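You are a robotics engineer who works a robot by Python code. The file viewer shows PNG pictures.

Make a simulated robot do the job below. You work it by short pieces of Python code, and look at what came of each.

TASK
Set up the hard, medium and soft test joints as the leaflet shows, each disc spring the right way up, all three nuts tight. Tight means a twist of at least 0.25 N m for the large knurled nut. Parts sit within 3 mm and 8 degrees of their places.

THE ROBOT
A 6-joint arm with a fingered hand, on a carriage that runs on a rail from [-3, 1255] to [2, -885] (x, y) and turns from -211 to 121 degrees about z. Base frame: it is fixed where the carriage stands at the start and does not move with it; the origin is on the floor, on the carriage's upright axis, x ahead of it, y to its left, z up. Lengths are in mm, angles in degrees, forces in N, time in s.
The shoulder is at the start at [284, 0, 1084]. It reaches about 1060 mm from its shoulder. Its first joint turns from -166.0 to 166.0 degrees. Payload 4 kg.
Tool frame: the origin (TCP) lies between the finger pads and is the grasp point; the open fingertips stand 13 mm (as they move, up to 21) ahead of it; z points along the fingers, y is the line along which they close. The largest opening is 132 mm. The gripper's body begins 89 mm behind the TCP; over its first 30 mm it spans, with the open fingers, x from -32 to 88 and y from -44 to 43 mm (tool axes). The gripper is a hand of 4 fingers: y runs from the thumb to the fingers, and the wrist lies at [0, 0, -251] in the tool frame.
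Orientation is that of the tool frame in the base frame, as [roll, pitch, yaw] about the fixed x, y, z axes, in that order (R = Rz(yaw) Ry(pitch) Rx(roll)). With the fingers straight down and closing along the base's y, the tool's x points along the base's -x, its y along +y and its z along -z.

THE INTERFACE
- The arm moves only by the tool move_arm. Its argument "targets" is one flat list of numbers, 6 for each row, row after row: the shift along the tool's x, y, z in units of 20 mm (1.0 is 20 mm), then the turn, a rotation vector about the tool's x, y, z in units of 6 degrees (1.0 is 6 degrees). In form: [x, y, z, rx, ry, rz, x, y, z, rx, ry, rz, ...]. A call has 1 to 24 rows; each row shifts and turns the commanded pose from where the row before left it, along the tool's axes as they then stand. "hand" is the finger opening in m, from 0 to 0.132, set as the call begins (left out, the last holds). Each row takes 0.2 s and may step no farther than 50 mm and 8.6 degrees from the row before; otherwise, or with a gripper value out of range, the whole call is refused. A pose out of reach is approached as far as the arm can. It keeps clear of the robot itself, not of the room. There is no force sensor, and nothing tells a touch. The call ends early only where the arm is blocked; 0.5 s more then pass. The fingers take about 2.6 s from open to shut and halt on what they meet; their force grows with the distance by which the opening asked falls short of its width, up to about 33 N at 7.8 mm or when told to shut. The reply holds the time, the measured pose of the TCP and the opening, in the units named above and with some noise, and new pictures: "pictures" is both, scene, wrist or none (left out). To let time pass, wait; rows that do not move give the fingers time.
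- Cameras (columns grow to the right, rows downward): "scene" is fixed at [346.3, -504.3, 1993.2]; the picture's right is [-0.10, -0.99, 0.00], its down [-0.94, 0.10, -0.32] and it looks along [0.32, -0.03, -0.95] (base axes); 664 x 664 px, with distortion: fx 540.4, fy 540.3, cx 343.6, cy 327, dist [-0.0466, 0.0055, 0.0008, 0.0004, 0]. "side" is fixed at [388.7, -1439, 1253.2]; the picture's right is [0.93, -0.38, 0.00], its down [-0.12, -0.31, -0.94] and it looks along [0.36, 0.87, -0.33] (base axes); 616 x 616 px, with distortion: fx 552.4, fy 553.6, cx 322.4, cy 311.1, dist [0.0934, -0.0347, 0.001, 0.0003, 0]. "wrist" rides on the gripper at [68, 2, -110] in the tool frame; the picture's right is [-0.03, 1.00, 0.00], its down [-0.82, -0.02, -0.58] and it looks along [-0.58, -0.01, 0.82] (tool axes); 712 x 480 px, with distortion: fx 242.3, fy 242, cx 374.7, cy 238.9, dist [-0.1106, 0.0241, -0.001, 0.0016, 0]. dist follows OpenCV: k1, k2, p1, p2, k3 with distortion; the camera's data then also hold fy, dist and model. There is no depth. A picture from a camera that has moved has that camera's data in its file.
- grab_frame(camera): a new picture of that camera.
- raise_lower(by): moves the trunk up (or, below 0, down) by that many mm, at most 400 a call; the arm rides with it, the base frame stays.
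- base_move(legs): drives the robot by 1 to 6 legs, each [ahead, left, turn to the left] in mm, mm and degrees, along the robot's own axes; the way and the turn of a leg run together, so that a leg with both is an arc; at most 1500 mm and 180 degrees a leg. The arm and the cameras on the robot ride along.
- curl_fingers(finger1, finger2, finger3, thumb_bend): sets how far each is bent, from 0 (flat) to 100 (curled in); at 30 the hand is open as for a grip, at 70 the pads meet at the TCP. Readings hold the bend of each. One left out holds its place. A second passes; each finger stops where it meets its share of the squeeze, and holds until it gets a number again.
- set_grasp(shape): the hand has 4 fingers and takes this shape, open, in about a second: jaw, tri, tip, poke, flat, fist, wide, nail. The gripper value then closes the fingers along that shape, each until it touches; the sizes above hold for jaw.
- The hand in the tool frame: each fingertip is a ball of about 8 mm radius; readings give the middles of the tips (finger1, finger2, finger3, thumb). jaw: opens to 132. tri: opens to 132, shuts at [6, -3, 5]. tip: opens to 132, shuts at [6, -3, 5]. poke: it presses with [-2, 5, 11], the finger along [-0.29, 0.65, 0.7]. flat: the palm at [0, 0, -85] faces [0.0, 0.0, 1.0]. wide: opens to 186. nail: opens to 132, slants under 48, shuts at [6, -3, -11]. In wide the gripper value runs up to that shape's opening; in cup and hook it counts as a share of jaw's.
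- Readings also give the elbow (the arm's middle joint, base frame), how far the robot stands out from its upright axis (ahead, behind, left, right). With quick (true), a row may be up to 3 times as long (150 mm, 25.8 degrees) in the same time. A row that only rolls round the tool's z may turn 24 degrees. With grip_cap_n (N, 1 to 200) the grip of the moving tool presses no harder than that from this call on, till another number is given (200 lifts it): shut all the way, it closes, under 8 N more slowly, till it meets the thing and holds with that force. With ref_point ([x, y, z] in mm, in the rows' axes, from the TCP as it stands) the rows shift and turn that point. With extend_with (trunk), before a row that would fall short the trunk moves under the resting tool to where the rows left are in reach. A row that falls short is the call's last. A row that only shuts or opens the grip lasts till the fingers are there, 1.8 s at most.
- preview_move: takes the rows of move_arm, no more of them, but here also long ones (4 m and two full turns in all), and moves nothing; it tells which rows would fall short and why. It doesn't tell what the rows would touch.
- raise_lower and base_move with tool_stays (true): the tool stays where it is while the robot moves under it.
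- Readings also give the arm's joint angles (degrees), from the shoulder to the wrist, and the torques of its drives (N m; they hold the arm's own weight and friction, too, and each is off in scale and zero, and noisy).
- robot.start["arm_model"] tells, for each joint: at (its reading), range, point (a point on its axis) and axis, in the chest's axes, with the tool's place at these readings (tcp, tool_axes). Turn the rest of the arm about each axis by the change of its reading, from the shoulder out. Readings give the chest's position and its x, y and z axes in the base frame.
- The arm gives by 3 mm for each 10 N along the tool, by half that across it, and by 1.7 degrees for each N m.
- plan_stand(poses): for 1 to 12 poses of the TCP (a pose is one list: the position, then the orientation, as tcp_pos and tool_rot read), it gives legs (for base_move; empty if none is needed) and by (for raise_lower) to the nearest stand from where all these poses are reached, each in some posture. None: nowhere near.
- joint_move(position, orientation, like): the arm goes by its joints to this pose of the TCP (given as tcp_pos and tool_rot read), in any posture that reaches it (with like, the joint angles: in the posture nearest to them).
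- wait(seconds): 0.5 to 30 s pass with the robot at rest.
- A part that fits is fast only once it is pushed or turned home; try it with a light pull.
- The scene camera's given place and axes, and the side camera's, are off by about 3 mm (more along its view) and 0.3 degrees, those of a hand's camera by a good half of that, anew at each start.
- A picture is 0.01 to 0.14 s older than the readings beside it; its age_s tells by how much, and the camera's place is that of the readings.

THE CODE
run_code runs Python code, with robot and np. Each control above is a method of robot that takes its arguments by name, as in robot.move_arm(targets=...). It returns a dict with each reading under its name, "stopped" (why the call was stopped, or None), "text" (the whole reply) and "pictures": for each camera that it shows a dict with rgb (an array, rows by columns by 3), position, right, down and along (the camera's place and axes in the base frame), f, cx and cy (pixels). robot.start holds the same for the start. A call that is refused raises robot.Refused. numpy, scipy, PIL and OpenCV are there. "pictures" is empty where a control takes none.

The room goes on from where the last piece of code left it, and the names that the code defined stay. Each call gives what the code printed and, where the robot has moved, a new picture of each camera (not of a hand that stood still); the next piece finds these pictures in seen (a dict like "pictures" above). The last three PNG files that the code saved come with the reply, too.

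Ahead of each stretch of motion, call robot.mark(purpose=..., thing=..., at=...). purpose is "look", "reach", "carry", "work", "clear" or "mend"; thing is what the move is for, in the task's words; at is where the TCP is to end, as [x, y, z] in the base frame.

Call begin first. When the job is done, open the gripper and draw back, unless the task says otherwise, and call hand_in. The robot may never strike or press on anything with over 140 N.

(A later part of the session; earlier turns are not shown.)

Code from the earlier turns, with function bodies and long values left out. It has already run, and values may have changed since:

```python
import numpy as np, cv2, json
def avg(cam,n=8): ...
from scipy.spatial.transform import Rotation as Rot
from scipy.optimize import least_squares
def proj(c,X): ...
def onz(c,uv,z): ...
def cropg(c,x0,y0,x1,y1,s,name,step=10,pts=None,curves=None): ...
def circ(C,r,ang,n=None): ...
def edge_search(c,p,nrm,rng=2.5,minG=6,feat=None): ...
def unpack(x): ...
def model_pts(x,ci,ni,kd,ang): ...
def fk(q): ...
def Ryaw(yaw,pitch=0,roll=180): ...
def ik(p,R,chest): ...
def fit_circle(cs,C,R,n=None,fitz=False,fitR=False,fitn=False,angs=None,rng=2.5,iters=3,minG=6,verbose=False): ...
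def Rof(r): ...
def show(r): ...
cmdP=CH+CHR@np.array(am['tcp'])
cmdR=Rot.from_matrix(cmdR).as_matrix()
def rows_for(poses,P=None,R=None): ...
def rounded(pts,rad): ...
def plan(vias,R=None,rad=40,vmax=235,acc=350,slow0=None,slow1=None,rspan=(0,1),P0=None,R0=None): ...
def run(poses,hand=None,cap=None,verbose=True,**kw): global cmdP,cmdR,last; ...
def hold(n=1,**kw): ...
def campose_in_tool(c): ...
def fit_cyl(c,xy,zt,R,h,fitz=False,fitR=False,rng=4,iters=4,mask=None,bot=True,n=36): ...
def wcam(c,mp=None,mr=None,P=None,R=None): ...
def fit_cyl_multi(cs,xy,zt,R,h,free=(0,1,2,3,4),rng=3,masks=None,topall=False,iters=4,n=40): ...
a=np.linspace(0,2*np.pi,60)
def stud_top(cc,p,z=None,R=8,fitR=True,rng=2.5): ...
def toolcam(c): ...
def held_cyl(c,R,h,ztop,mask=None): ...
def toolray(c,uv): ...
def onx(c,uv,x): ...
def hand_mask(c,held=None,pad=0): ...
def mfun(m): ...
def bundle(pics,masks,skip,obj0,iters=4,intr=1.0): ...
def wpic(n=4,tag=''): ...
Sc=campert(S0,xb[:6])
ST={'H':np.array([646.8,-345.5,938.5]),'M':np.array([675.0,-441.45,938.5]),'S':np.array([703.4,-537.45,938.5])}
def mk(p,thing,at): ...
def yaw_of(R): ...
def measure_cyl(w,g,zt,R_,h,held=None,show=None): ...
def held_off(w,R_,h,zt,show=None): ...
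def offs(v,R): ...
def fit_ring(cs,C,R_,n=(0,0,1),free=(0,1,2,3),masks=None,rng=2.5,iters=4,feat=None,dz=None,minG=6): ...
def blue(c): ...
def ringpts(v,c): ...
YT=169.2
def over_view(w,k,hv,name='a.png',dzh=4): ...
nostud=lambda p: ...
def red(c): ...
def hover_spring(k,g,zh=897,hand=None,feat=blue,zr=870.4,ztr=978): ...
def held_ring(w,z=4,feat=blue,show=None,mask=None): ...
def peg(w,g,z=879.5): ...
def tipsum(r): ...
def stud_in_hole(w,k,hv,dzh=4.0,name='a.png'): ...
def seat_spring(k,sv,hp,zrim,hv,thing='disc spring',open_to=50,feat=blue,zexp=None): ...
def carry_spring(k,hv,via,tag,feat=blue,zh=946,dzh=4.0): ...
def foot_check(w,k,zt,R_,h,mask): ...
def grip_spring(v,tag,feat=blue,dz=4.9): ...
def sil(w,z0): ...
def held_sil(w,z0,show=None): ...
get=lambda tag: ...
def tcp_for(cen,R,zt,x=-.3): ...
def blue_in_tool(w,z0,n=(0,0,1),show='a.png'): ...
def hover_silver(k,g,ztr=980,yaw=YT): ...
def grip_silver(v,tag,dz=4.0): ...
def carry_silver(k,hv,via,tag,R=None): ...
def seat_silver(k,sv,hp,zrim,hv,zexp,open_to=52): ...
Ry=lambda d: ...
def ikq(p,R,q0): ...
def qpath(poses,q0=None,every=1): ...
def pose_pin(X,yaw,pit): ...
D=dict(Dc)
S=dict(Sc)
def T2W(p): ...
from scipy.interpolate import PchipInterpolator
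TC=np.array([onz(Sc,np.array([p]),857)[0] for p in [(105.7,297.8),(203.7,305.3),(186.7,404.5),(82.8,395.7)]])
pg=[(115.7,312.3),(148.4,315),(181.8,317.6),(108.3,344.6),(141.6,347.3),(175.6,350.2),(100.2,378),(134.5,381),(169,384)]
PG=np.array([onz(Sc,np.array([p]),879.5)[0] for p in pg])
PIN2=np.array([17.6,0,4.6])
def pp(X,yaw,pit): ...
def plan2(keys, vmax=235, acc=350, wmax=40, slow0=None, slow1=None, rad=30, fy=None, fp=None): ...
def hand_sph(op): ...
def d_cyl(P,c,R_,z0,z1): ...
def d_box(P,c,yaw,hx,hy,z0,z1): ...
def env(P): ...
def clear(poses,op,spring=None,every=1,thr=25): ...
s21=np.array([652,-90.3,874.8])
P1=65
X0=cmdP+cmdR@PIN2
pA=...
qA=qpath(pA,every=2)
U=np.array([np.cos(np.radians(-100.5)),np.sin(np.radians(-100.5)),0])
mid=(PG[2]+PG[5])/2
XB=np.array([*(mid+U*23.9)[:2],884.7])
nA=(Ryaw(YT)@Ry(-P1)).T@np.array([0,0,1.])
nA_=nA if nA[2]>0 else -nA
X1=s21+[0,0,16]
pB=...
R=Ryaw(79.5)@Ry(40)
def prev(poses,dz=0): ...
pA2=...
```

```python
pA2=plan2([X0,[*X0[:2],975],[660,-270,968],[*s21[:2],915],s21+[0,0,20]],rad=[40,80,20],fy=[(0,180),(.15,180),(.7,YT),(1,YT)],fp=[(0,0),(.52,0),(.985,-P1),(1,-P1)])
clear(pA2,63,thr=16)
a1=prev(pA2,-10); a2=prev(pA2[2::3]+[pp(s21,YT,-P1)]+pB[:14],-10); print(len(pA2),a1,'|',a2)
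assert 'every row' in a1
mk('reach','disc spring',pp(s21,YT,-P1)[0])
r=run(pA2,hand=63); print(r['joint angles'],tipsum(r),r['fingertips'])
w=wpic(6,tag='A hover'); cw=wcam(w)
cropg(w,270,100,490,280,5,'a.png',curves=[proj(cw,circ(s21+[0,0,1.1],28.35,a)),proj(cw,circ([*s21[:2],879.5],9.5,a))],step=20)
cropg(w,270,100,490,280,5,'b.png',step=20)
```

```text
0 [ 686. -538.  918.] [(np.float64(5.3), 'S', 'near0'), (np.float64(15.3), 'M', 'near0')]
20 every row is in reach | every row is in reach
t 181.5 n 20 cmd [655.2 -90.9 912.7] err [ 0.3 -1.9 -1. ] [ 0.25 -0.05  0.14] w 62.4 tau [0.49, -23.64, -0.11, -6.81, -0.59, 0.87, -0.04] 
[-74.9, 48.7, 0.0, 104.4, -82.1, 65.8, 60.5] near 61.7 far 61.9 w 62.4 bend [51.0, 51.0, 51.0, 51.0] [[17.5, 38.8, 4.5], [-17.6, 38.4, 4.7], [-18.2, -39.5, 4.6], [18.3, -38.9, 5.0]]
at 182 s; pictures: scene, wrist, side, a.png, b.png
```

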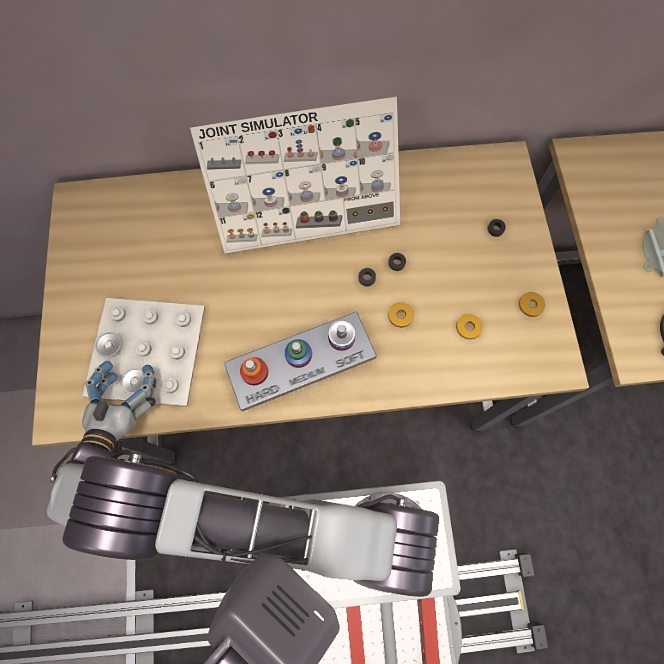

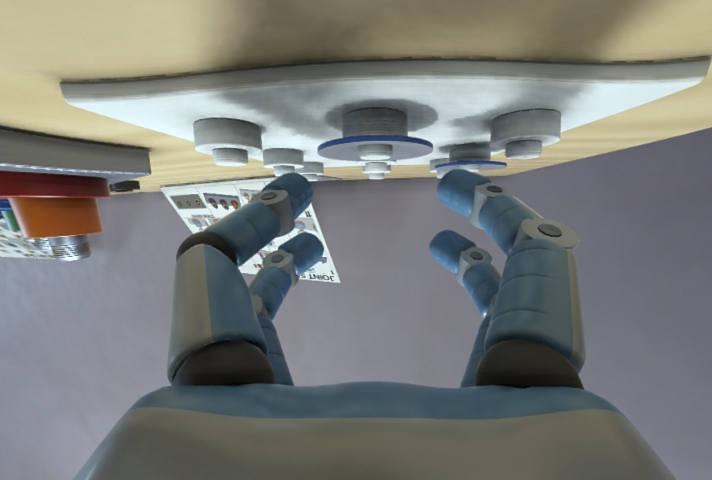

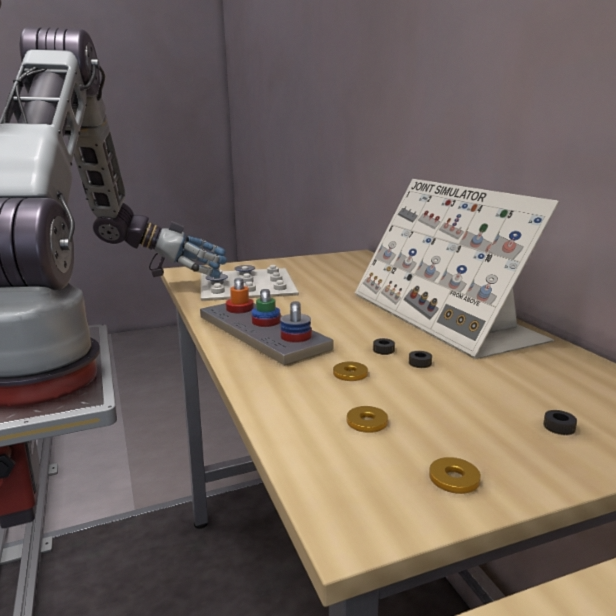

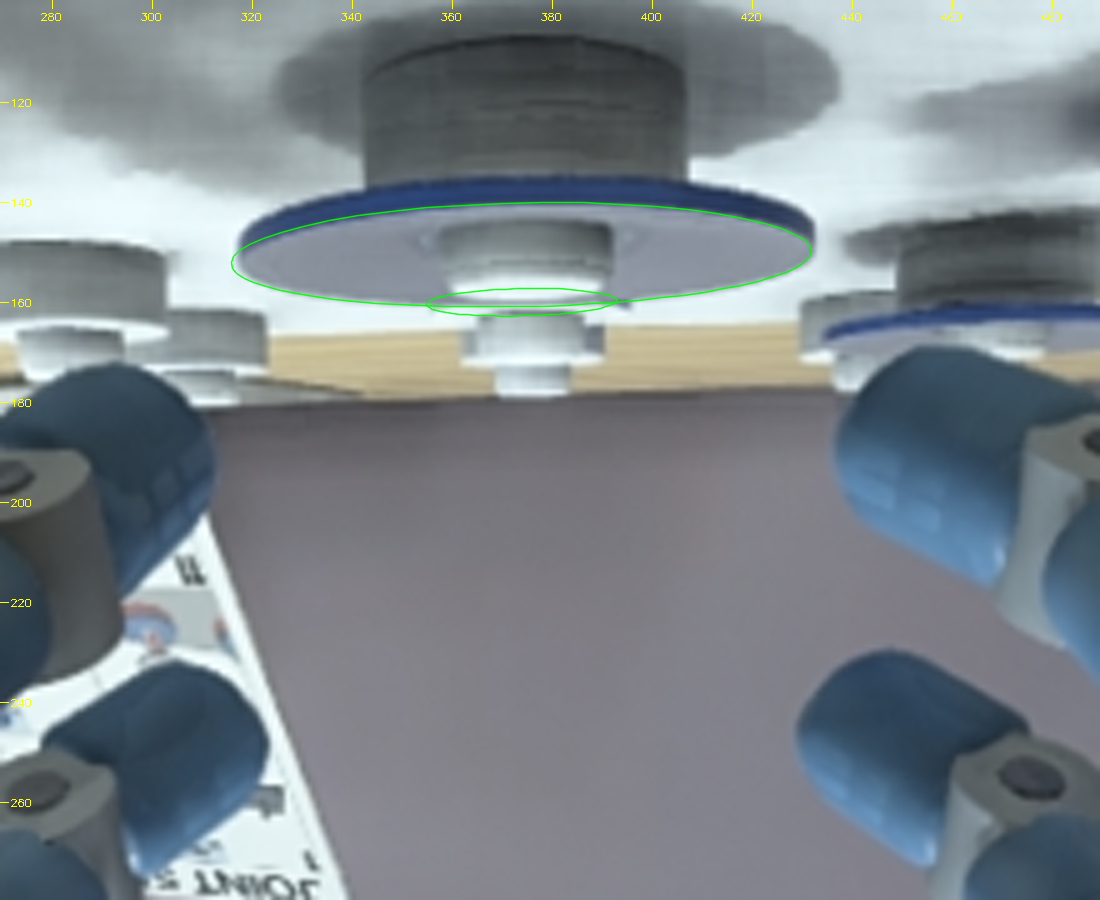

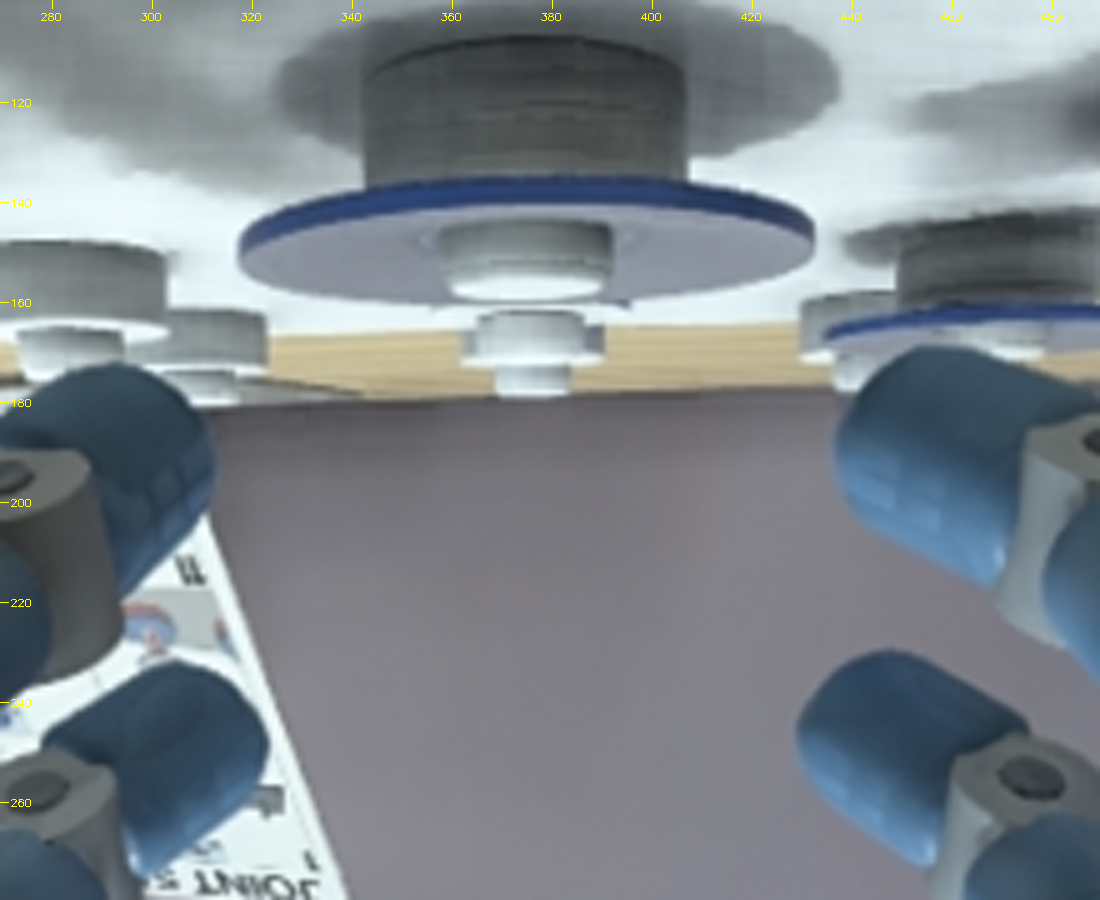

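```python
def fit_edge_on(w,C0,n,Rr=28.3,th=2.2,free=(0,1,2),show=None,mask=None,c=None):
    # silhouette of a thin disc seen from its +n side: far half of top rim + near half of bottom rim
    c=wcam(w) if c is None else c; n=np.array(n,float); n/=np.linalg.norm(n)
    e1=np.cross(n,w['R'][:,1]); e1/=np.linalg.norm(e1); e2=np.cross(n,e1)
    v=np.array([*C0,Rr,0,0],float); free=list(free); an=np.linspace(0,2*np.pi,120,endpoint=False)
    def mp(v,an,sg):
        nn=n+v[4]*e1+v[5]*e2; nn/=np.linalg.norm(nn); f1=np.cross(nn,e2); f1*=-1/np.linalg.norm(f1); f2=np.cross(nn,f1)
        return proj(c,v[:3]+sg[:,None]*nn*th/2+v[3]*(np.cos(an)[:,None]*f1+np.sin(an)[:,None]*f2))
    d=c['position']-v[:3]; side=np.sign(d@n)
    near=(np.cos(an)[:,None]*e1+np.sin(an)[:,None]*e2)@d>Rr
    sg=np.where(near,-side,side).astype(float)
    for it in range(4):
        p=mp(v,an,sg); t=mp(v,an+.01,sg)-p; t/=np.linalg.norm(t,axis=1)[:,None]; nr=np.c_[t[:,1],-t[:,0]]
        o=edge_search(c,p,nr,2.2 if it<2 else 1.3,5); ok=~np.isnan(o)
        if mask is not None: ok&=mask(p)
        q=(p+nr*o[:,None])[ok]
        def rs(u):
            x=v.copy(); x[free]=u; return ((mp(x,an[ok],sg[ok])-q)*nr[ok]).sum(1)
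        s=least_squares(rs,v[free],loss='cauchy',f_scale=.3); v[free]=s.x
    print('disc',v[:4].round(2),np.degrees(v[4:]).round(1),'res',np.median(np.abs(s.fun)).round(2),ok.sum(),'in tool',(w['R'].T@(v[:3]-w['P'])).round(2))
    cur=[mp(v,a,np.ones(len(a))),mp(v,a,-np.ones(len(a)))]
    return v,cur
def ballc(c,p,r=8):
    d=p-c['position']; d/=np.linalg.norm(d); e1=np.cross(d,[0.3,0.2,1]); e1/=np.linalg.norm(e1); e2=np.cross(d,e1)
    return proj(c,p+r*(np.cos(a)[:,None]*e1+np.sin(a)[:,None]*e2))
v,cur=fit_edge_on(w,s21,[0,0,1]); v2,cur2=fit_edge_on(w,v[:3],[0,0,1],free=(0,1,2,4,5))
tp=[w['P']+w['R']@np.array([x,y,4.6]) for x,y in((17.6,39.2),(17.6,-39.2),(-18.6,39.2),(-18.6,-39.2))]
cropg(w,270,110,490,290,6,'a.png',curves=cur+[ballc(cw,p) for p in tp],step=20)
```

```text
disc [653.03 -89.89 874.69  28.3 ] [0. 0.] res 0.1 118 in tool [35.43  0.59 13.94]
disc [652.97 -89.89 874.7   28.3 ] [-0.  -0.1] res 0.08 118 in tool [35.45  0.59 13.89]
at 182 s; pictures: a.png
```

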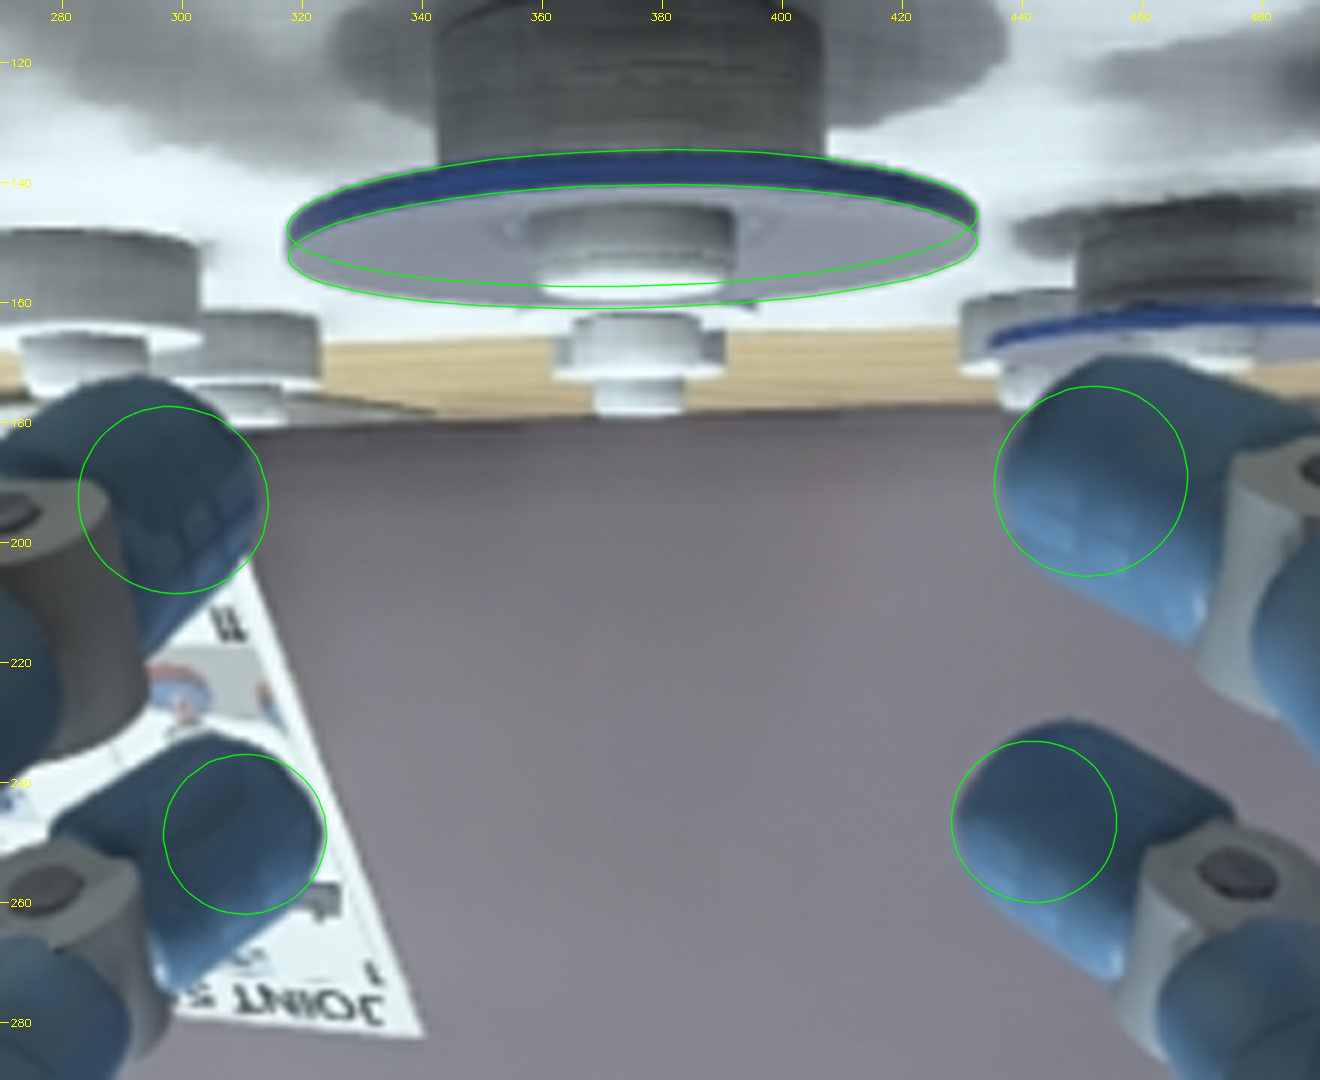

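```python
s21m=v[:3].copy()
pA_,RA=pp(s21m,YT,-P1)
r=run(plan([pA_+[0,0,8],pA_],rad=4,vmax=50)); print(tipsum(r))
w=wpic(6,tag='A down'); cw=wcam(w)
mm=mfun(hand_mask(w,pad=-2.5))
v,cur=fit_edge_on(w,s21m,[0,0,1],mask=mm)
tp=[w['P']+w['R']@np.array([x,y,4.6]) for x,y in((17.6,39.2),(17.6,-39.2))]
cropg(w,270,130,490,270,6,'a.png',curves=cur+[ballc(cw,p) for p in tp],step=20)
cropg(w,270,130,490,270,6,'b.png',step=20)
```

```text
t 182.6 n 3 cmd [656.2 -90.5 892.6] err [-0.5  0.   0.8] [ 0.29 -0.06  0.23] w 62.4 tau [0.46, -22.63, -0.28, -6.79, -0.53, 0.92, -0.05] 
near 61.7 far 61.9 w 62.4 bend [51.0, 51.0, 51.0, 51.0]
disc [672.27 -92.42 873.48  28.3 ] [0. 0.] res 0.2 116 in tool [10.51  1.12 22.67]
at 183 s; pictures: scene, wrist, side, a.png, b.png
```

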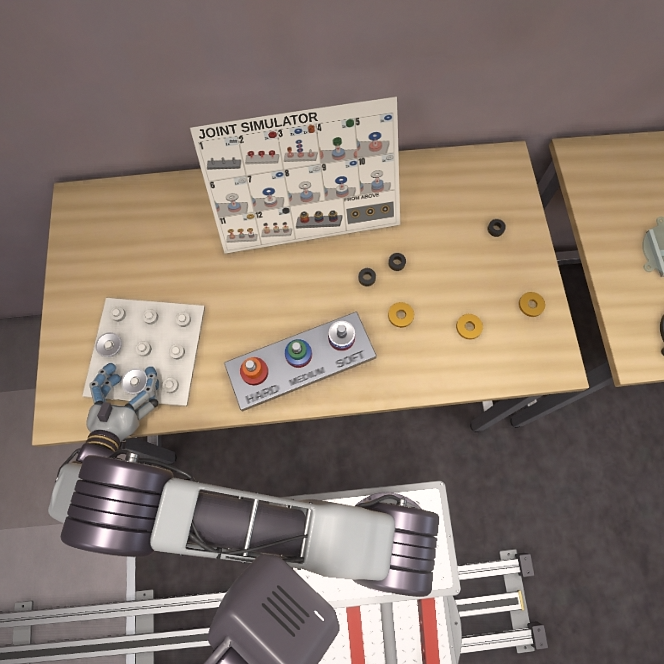

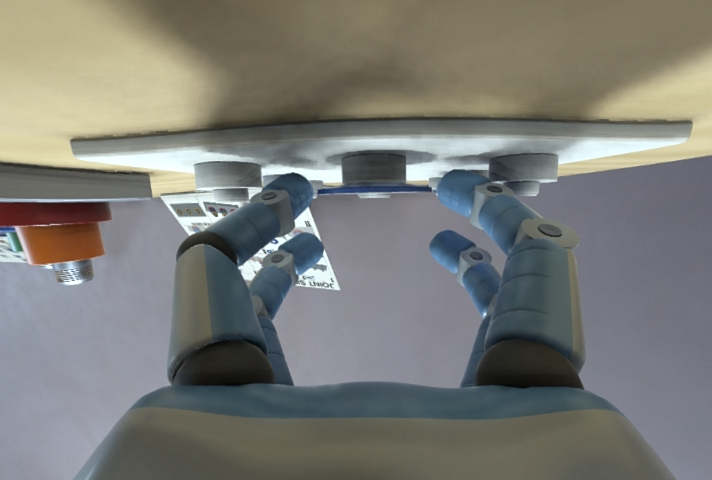

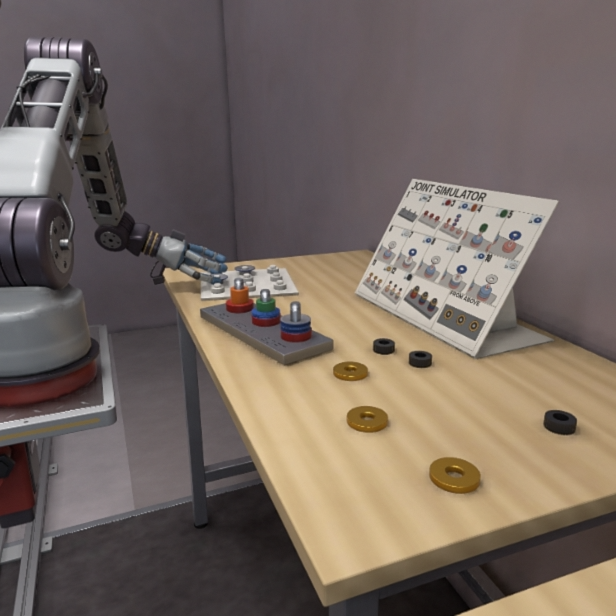

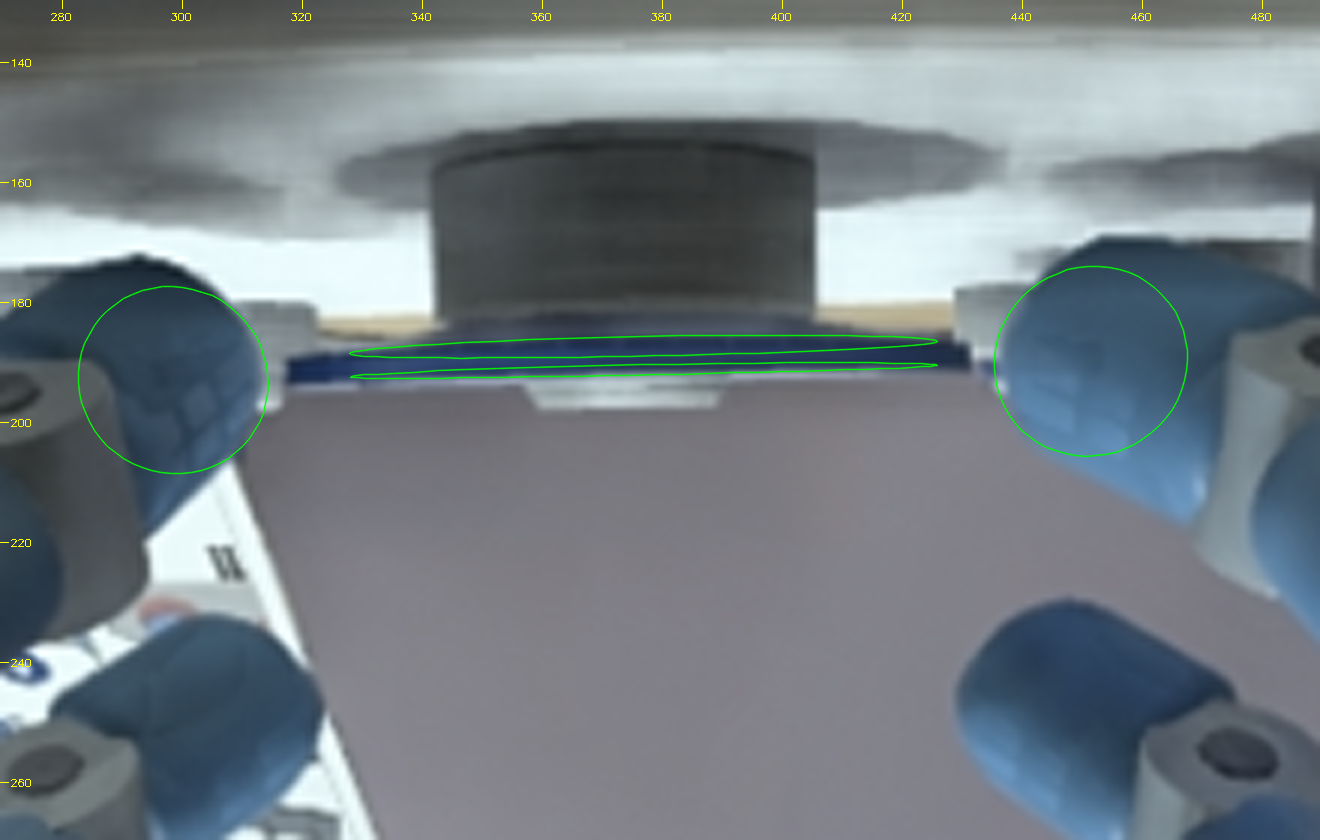

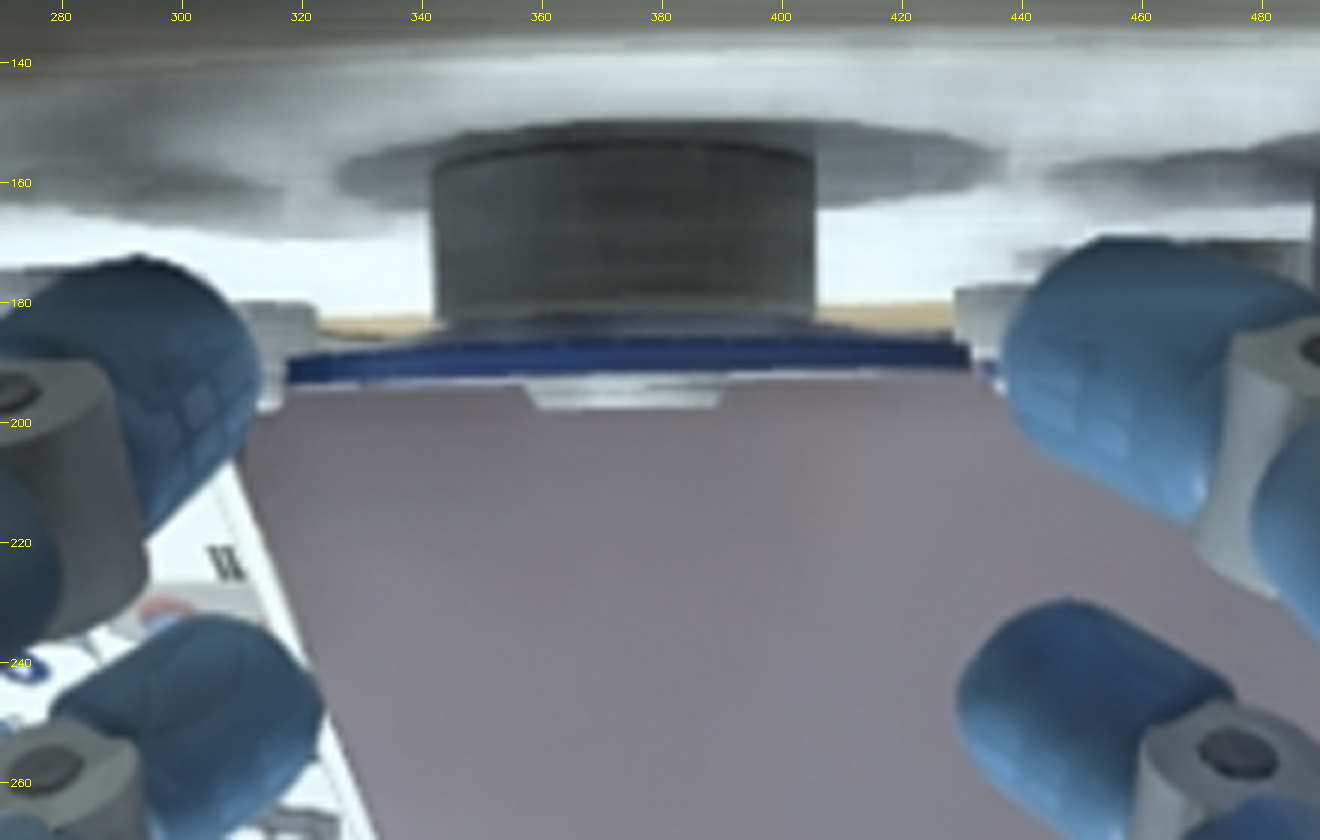

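```python
r=hold(1,hand=49.5,cap=4.5); print(tipsum(r),r['fingertips'])
w=wpic(6,tag='A grip'); cw=wcam(w)
cropg(w,270,130,490,270,6,'a.png',step=20)
pr=proj(cw,circ(s21m,28.3,a)); print(pr[:,0].min(),pr[:,0].max())
```

```text
t 183.7 n 1 cmd [656.2 -90.5 892.6] err [-0.1 -1.5 -1.1] [ 0.29 -0.06  0.23] w 47.4 tau [0.15, -23.51, 0.1, -6.82, -0.5, 0.98, -0.11] 
near 50.7 far 36.2 w 47.4 bend [55.0, 59.0, 59.0, 54.0] [[17.7, 33.9, 4.9], [-17.9, 26.3, 4.9], [-18.1, -25.9, 3.8], [19.0, -32.8, 4.8]]
317.63232874016035 431.26490889567526
at 184 s; pictures: scene, wrist, side, a.png
```

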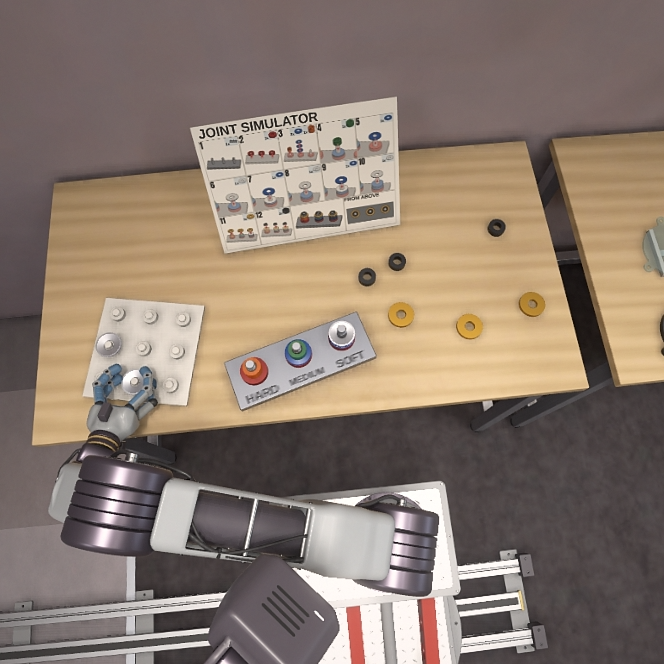

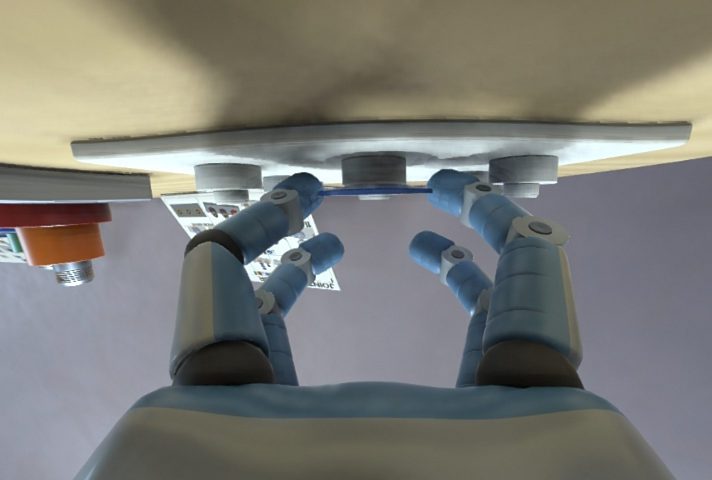

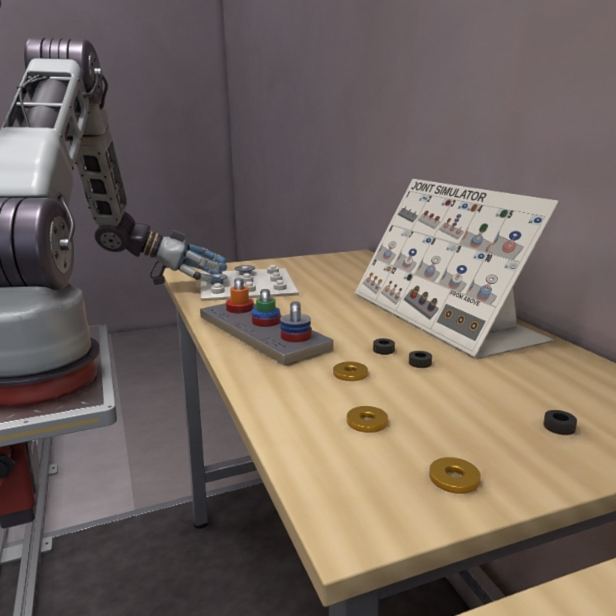

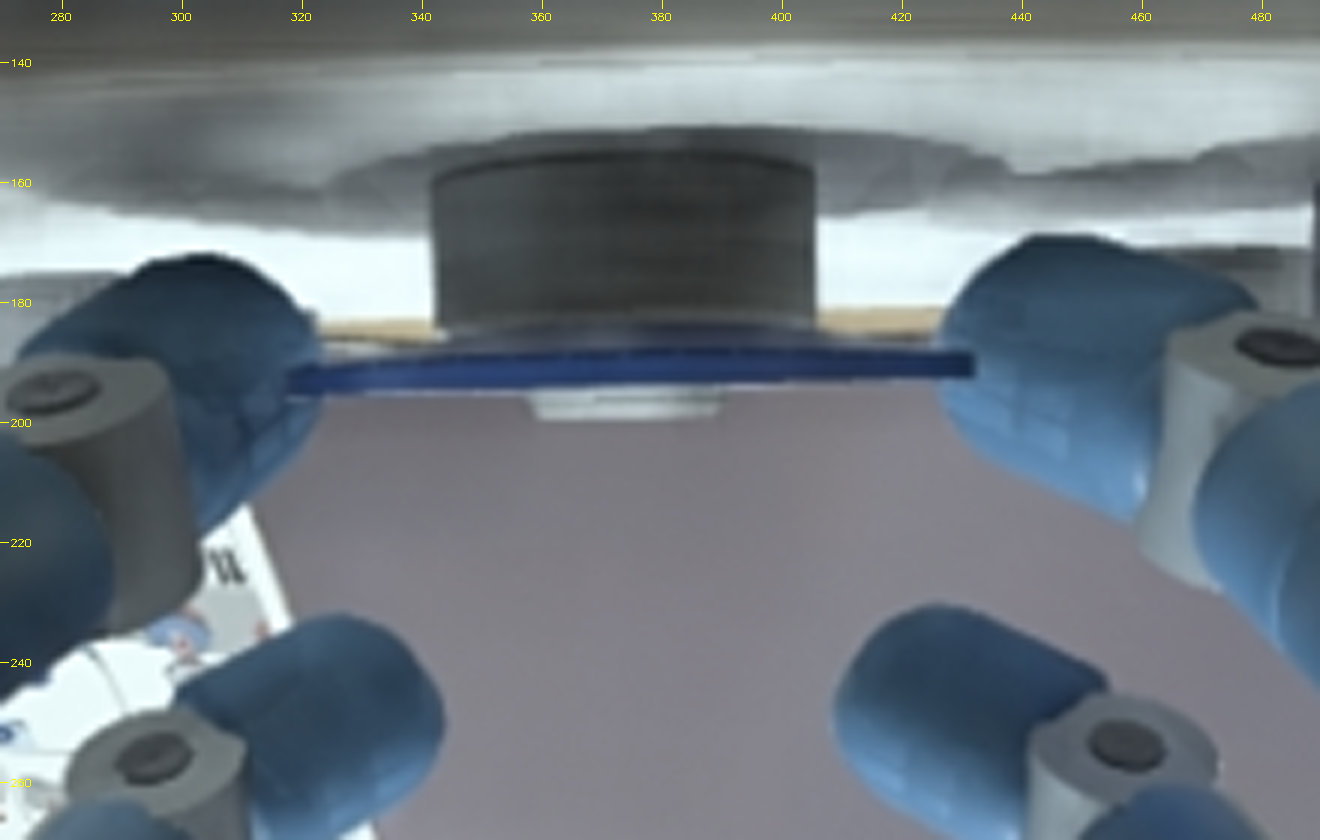

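```python
mk('carry','disc spring',pp(XB,79.5,40)[0])
r=run(plan([cmdP+[0,0,18]],vmax=45,slow0=(9,22))); print(tipsum(r))
w=wpic(6,tag='A lifted'); cw=wcam(w)
cropg(w,270,130,490,270,6,'a.png',step=20)
```

```text
t 185.0 n 4 cmd [656.2 -90.5 910.6] err [-0.6 -2.1 -1.7] [0.27 0.05 0.24] w 48.1 tau [0.15, -23.05, -0.03, -7.44, -0.59, 1.1, -0.1] 
near 52.0 far 44.9 w 48.1 bend [54.0, 57.0, 57.0, 55.0]
at 185 s; pictures: scene, wrist, side, a.png
```

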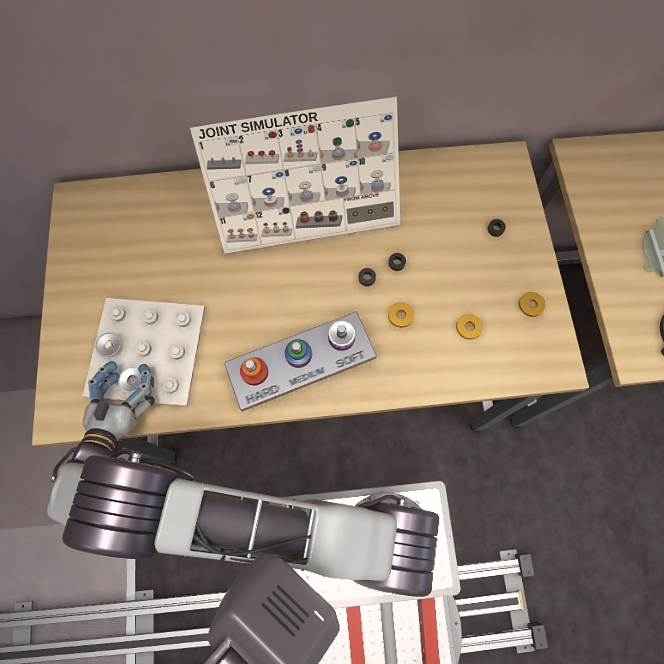

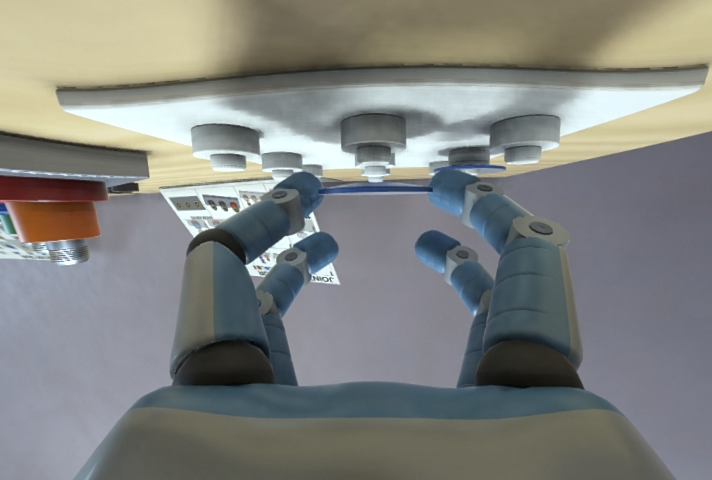

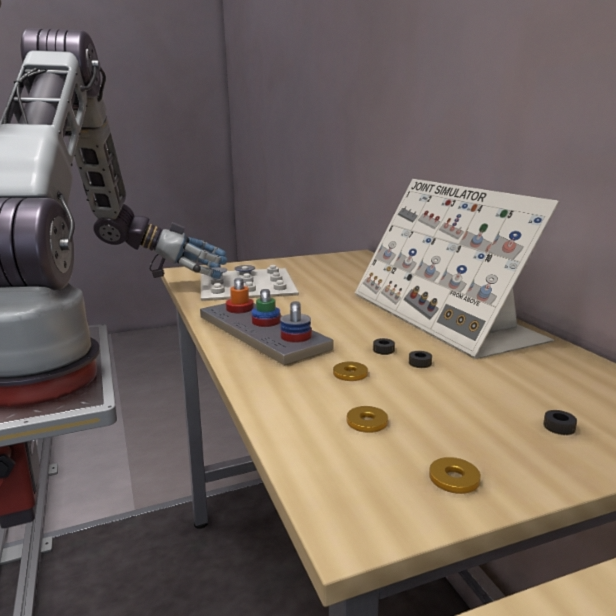

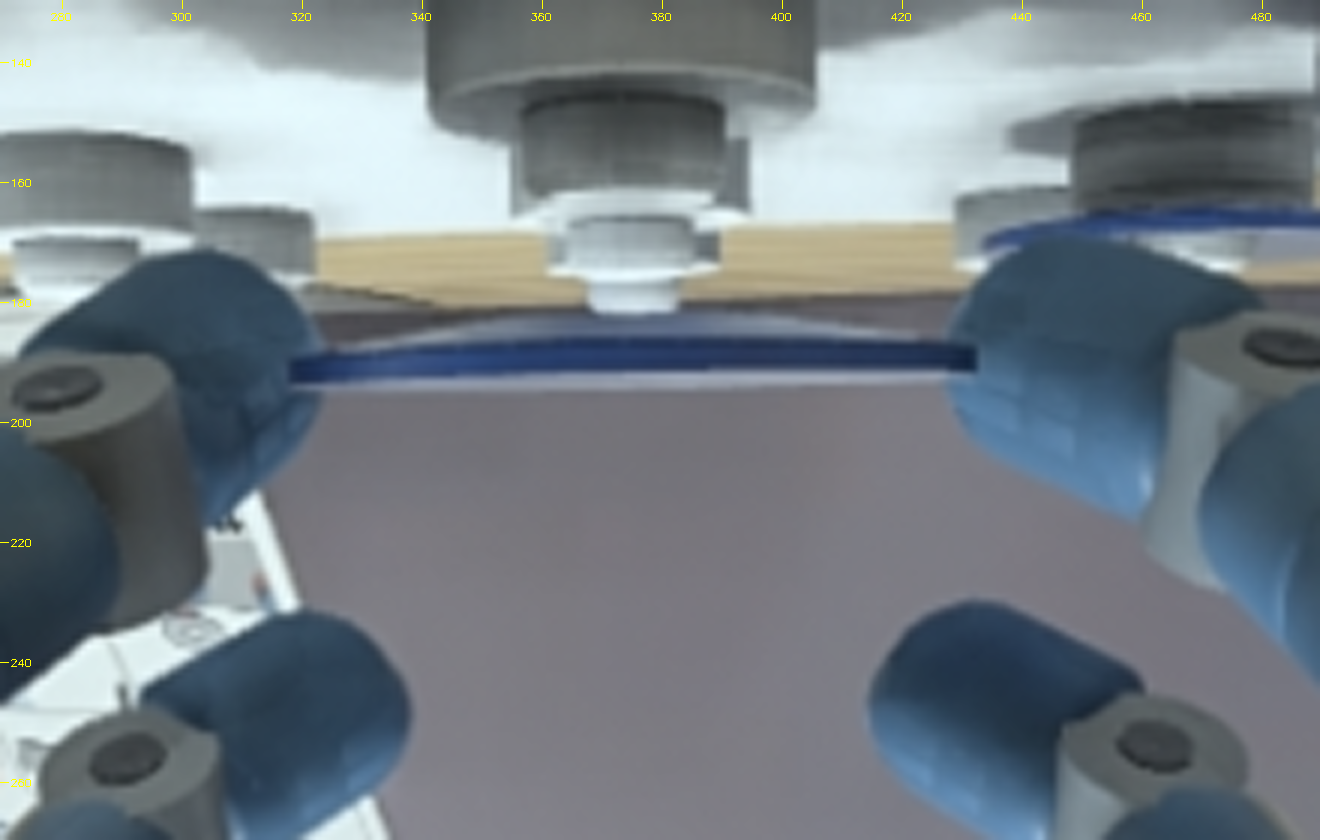

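```python
X1=cmdP+cmdR@PIN2
pB=plan2([X1,[*X1[:2],922],[*XB[:2],924],XB+[0,0,8]],rad=[22,22],fy=[(0,YT),(.08,YT),(.88,79.5),(1,79.5)],fp=[(0,-P1),(.05,-P1),(.95,40),(1,40)],vmax=190,acc=260,wmax=37)
print(len(pB)); clear(pB,52,spring=nA_,thr=13); t=prev(pB); print(t); assert 'every row' in t and len(pB)<=24
r=run(pB); print(tipsum(r),r['joint angles'])
w=wpic(6,tag='B hover'); cw=wcam(w)
cropg(w,270,130,490,270,6,'a.png',step=20)
sc=avg('scene',6); sd=avg('side',6); S['rgb']=sc['rgb']; D['rgb']=sd['rgb']
cropg(D,200,220,320,330,9,'b.png',step=10)
```

```text
24
22 [ 744. -208.  899.] [(np.float64(10.9), 'peg2', 'spring'), (np.float64(10.9), 'peg5', 'spring')]
23 [ 744. -208.  893.] [(np.float64(6.8), 'tray', 'spring'), (np.float64(6.9), 'peg2', 'spring'), (np.float64(6.9), 'peg5', 'spring'), (np.float64(8.9), 'table', 'far0')]
every row is in reach
t 190.3 n 24 cmd [ 741.1 -224.3  884.9] err [ 0.1 -1.3 -1.1] [ 0.01  0.08 -0.14] w 49.2 tau [0.63, -19.53, -0.28, -7.1, 0.33, 0.64, -0.12] 
near 50.5 far 46.0 w 49.2 bend [54.0, 56.0, 56.0, 55.0] [-25.1, 35.9, 0.0, 120.3, 93.6, 31.6, -51.2]
at 190 s; pictures: scene, wrist, side, a.png, b.png
```

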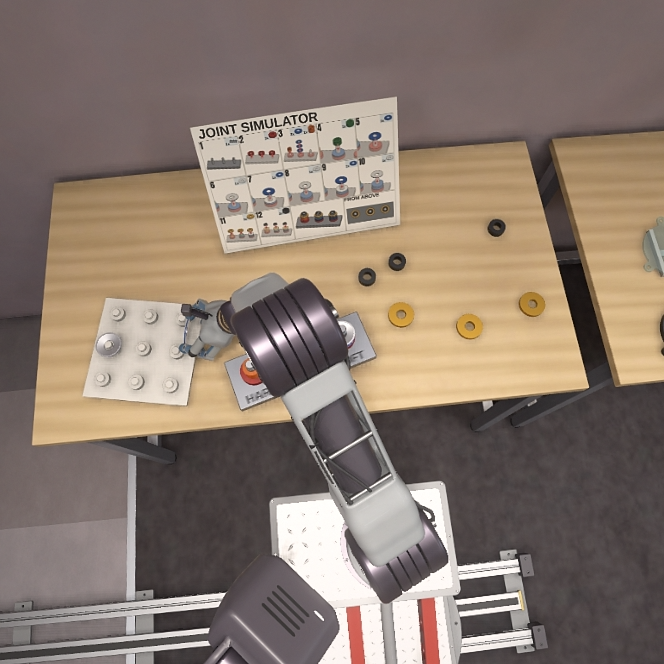

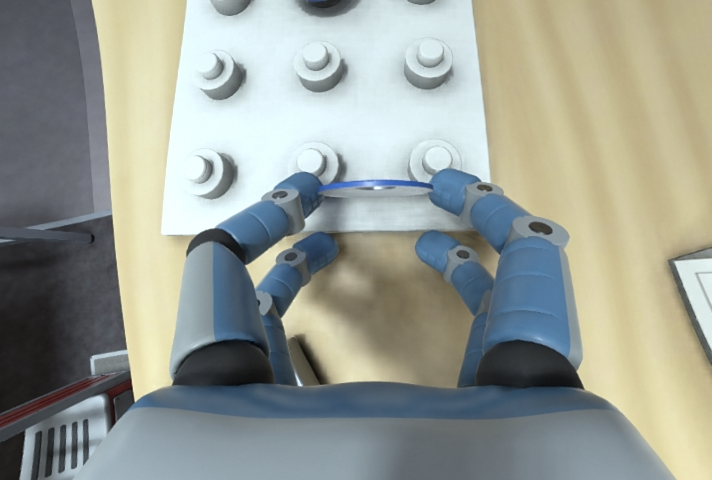

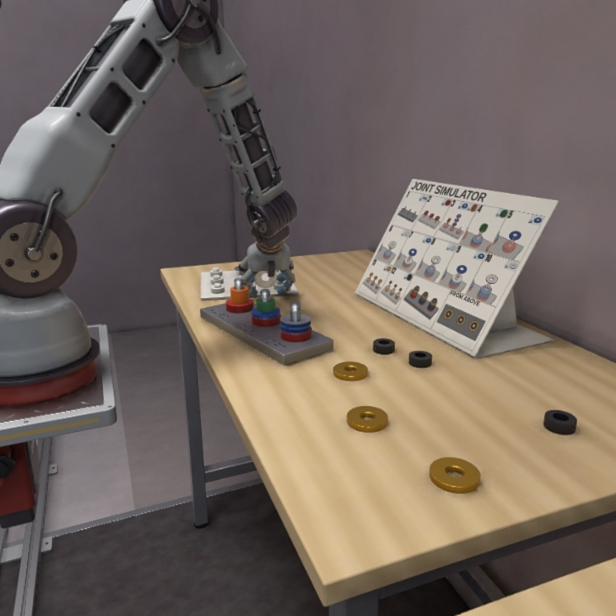

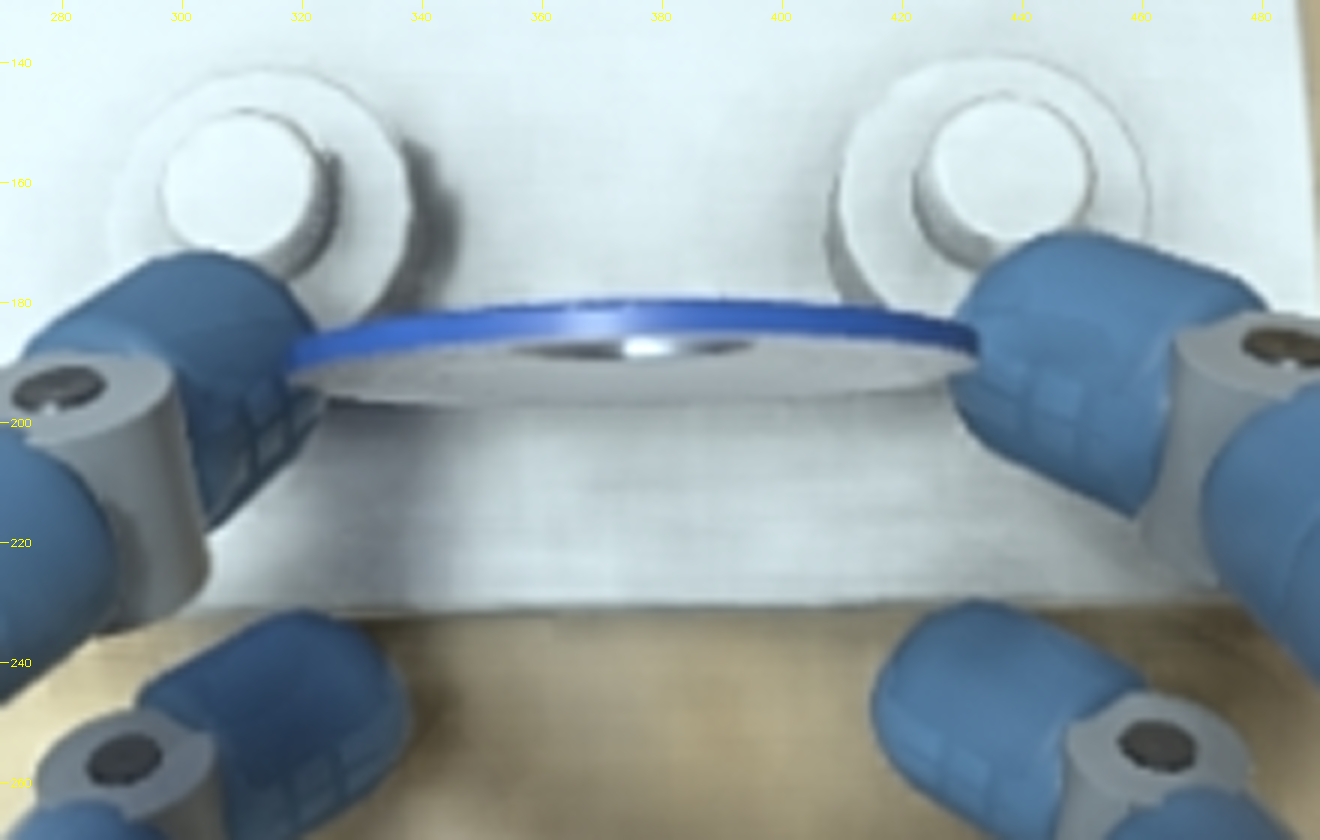

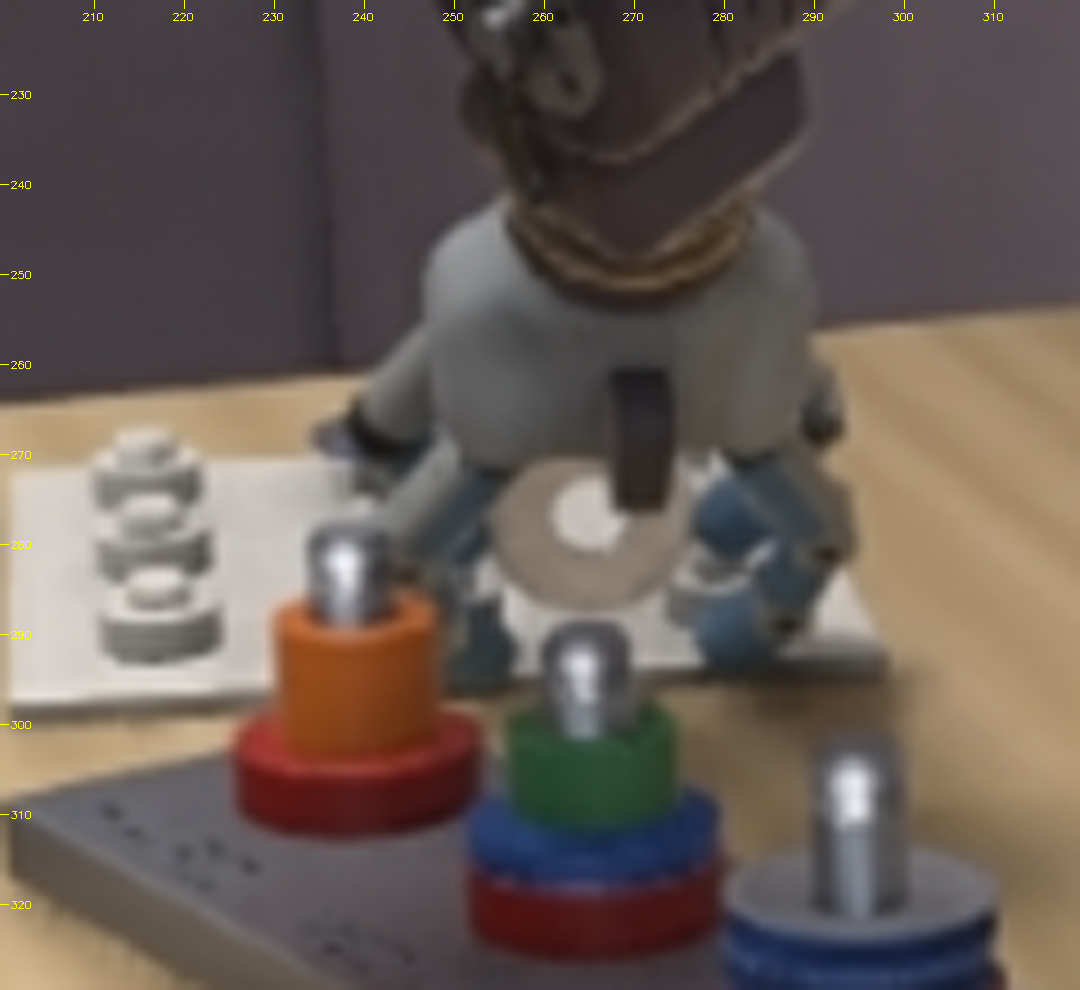

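```python
Xp=cmdP+cmdR@PIN2
n0=cmdR@Ry(-5)@nA; print(n0); n0b=cmdR@Ry(5)@nA; print(n0b)
n0=n0 if n0[2]>n0b[2] else n0b
v,cur=fit_edge_on(w,Xp,n0,free=(0,1,2,4,5))
e1=np.cross(n0,w['R'][:,1]); e1/=np.linalg.norm(e1); e2=np.cross(n0,e1); nS=n0+v[4]*e1+v[5]*e2; nS/=np.linalg.norm(nS)
print('silver normal',nS.round(3),'lean',np.degrees(np.arcsin(-nS[2])).round(1),'centre-pin',(v[:3]-Xp).round(2))
# pegs and tray edge in this view
pk=[]
for i in(2,5):
    vv,e,n_,O=fit_ring([cw],[*PG[i][:2],879.5],8,free=(0,1,3),rng=4,minG=2); print(i,vv[:4].round(1),round(e,2),n_); pk.append(ringpts(vv,cw))
ed=np.array([onz(cw,np.array([p]),857)[0] for p in[(330,232),(400,230.8),(180,234.5)]]); print(ed.round(1),((ed-mid)@U).round(1),'pin',((Xp-mid)@U).round(1))
cropg(w,150,120,510,290,4,'a.png',curves=cur+pk,step=20)
```

```text
[-0.17946696 -0.96831706 -0.17364818]
[-0.17124538 -0.92395738 -0.34202014]
disc [ 744.5  -207.93  892.64   28.3 ] [ 0.4 -0.2] res 0.22 118 in tool [17.77  0.37  4.81]
silver normal [-0.176 -0.97  -0.167] lean 9.6 centre-pin [ 0.41  0.19 -0.06]
2 [ 784.4 -192.4  879.5    7.2] 0.17 90
5 [ 711.1 -178.6  879.5    7.3] 0.14 90
[[ 711.8 -218.9  857. ]
 [ 756.6 -227.2  857. ]
 [ 604.6 -198.8  857. ]] [40.4 40.4 40.1] pin 23.9
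at 190 s; pictures: a.png
```

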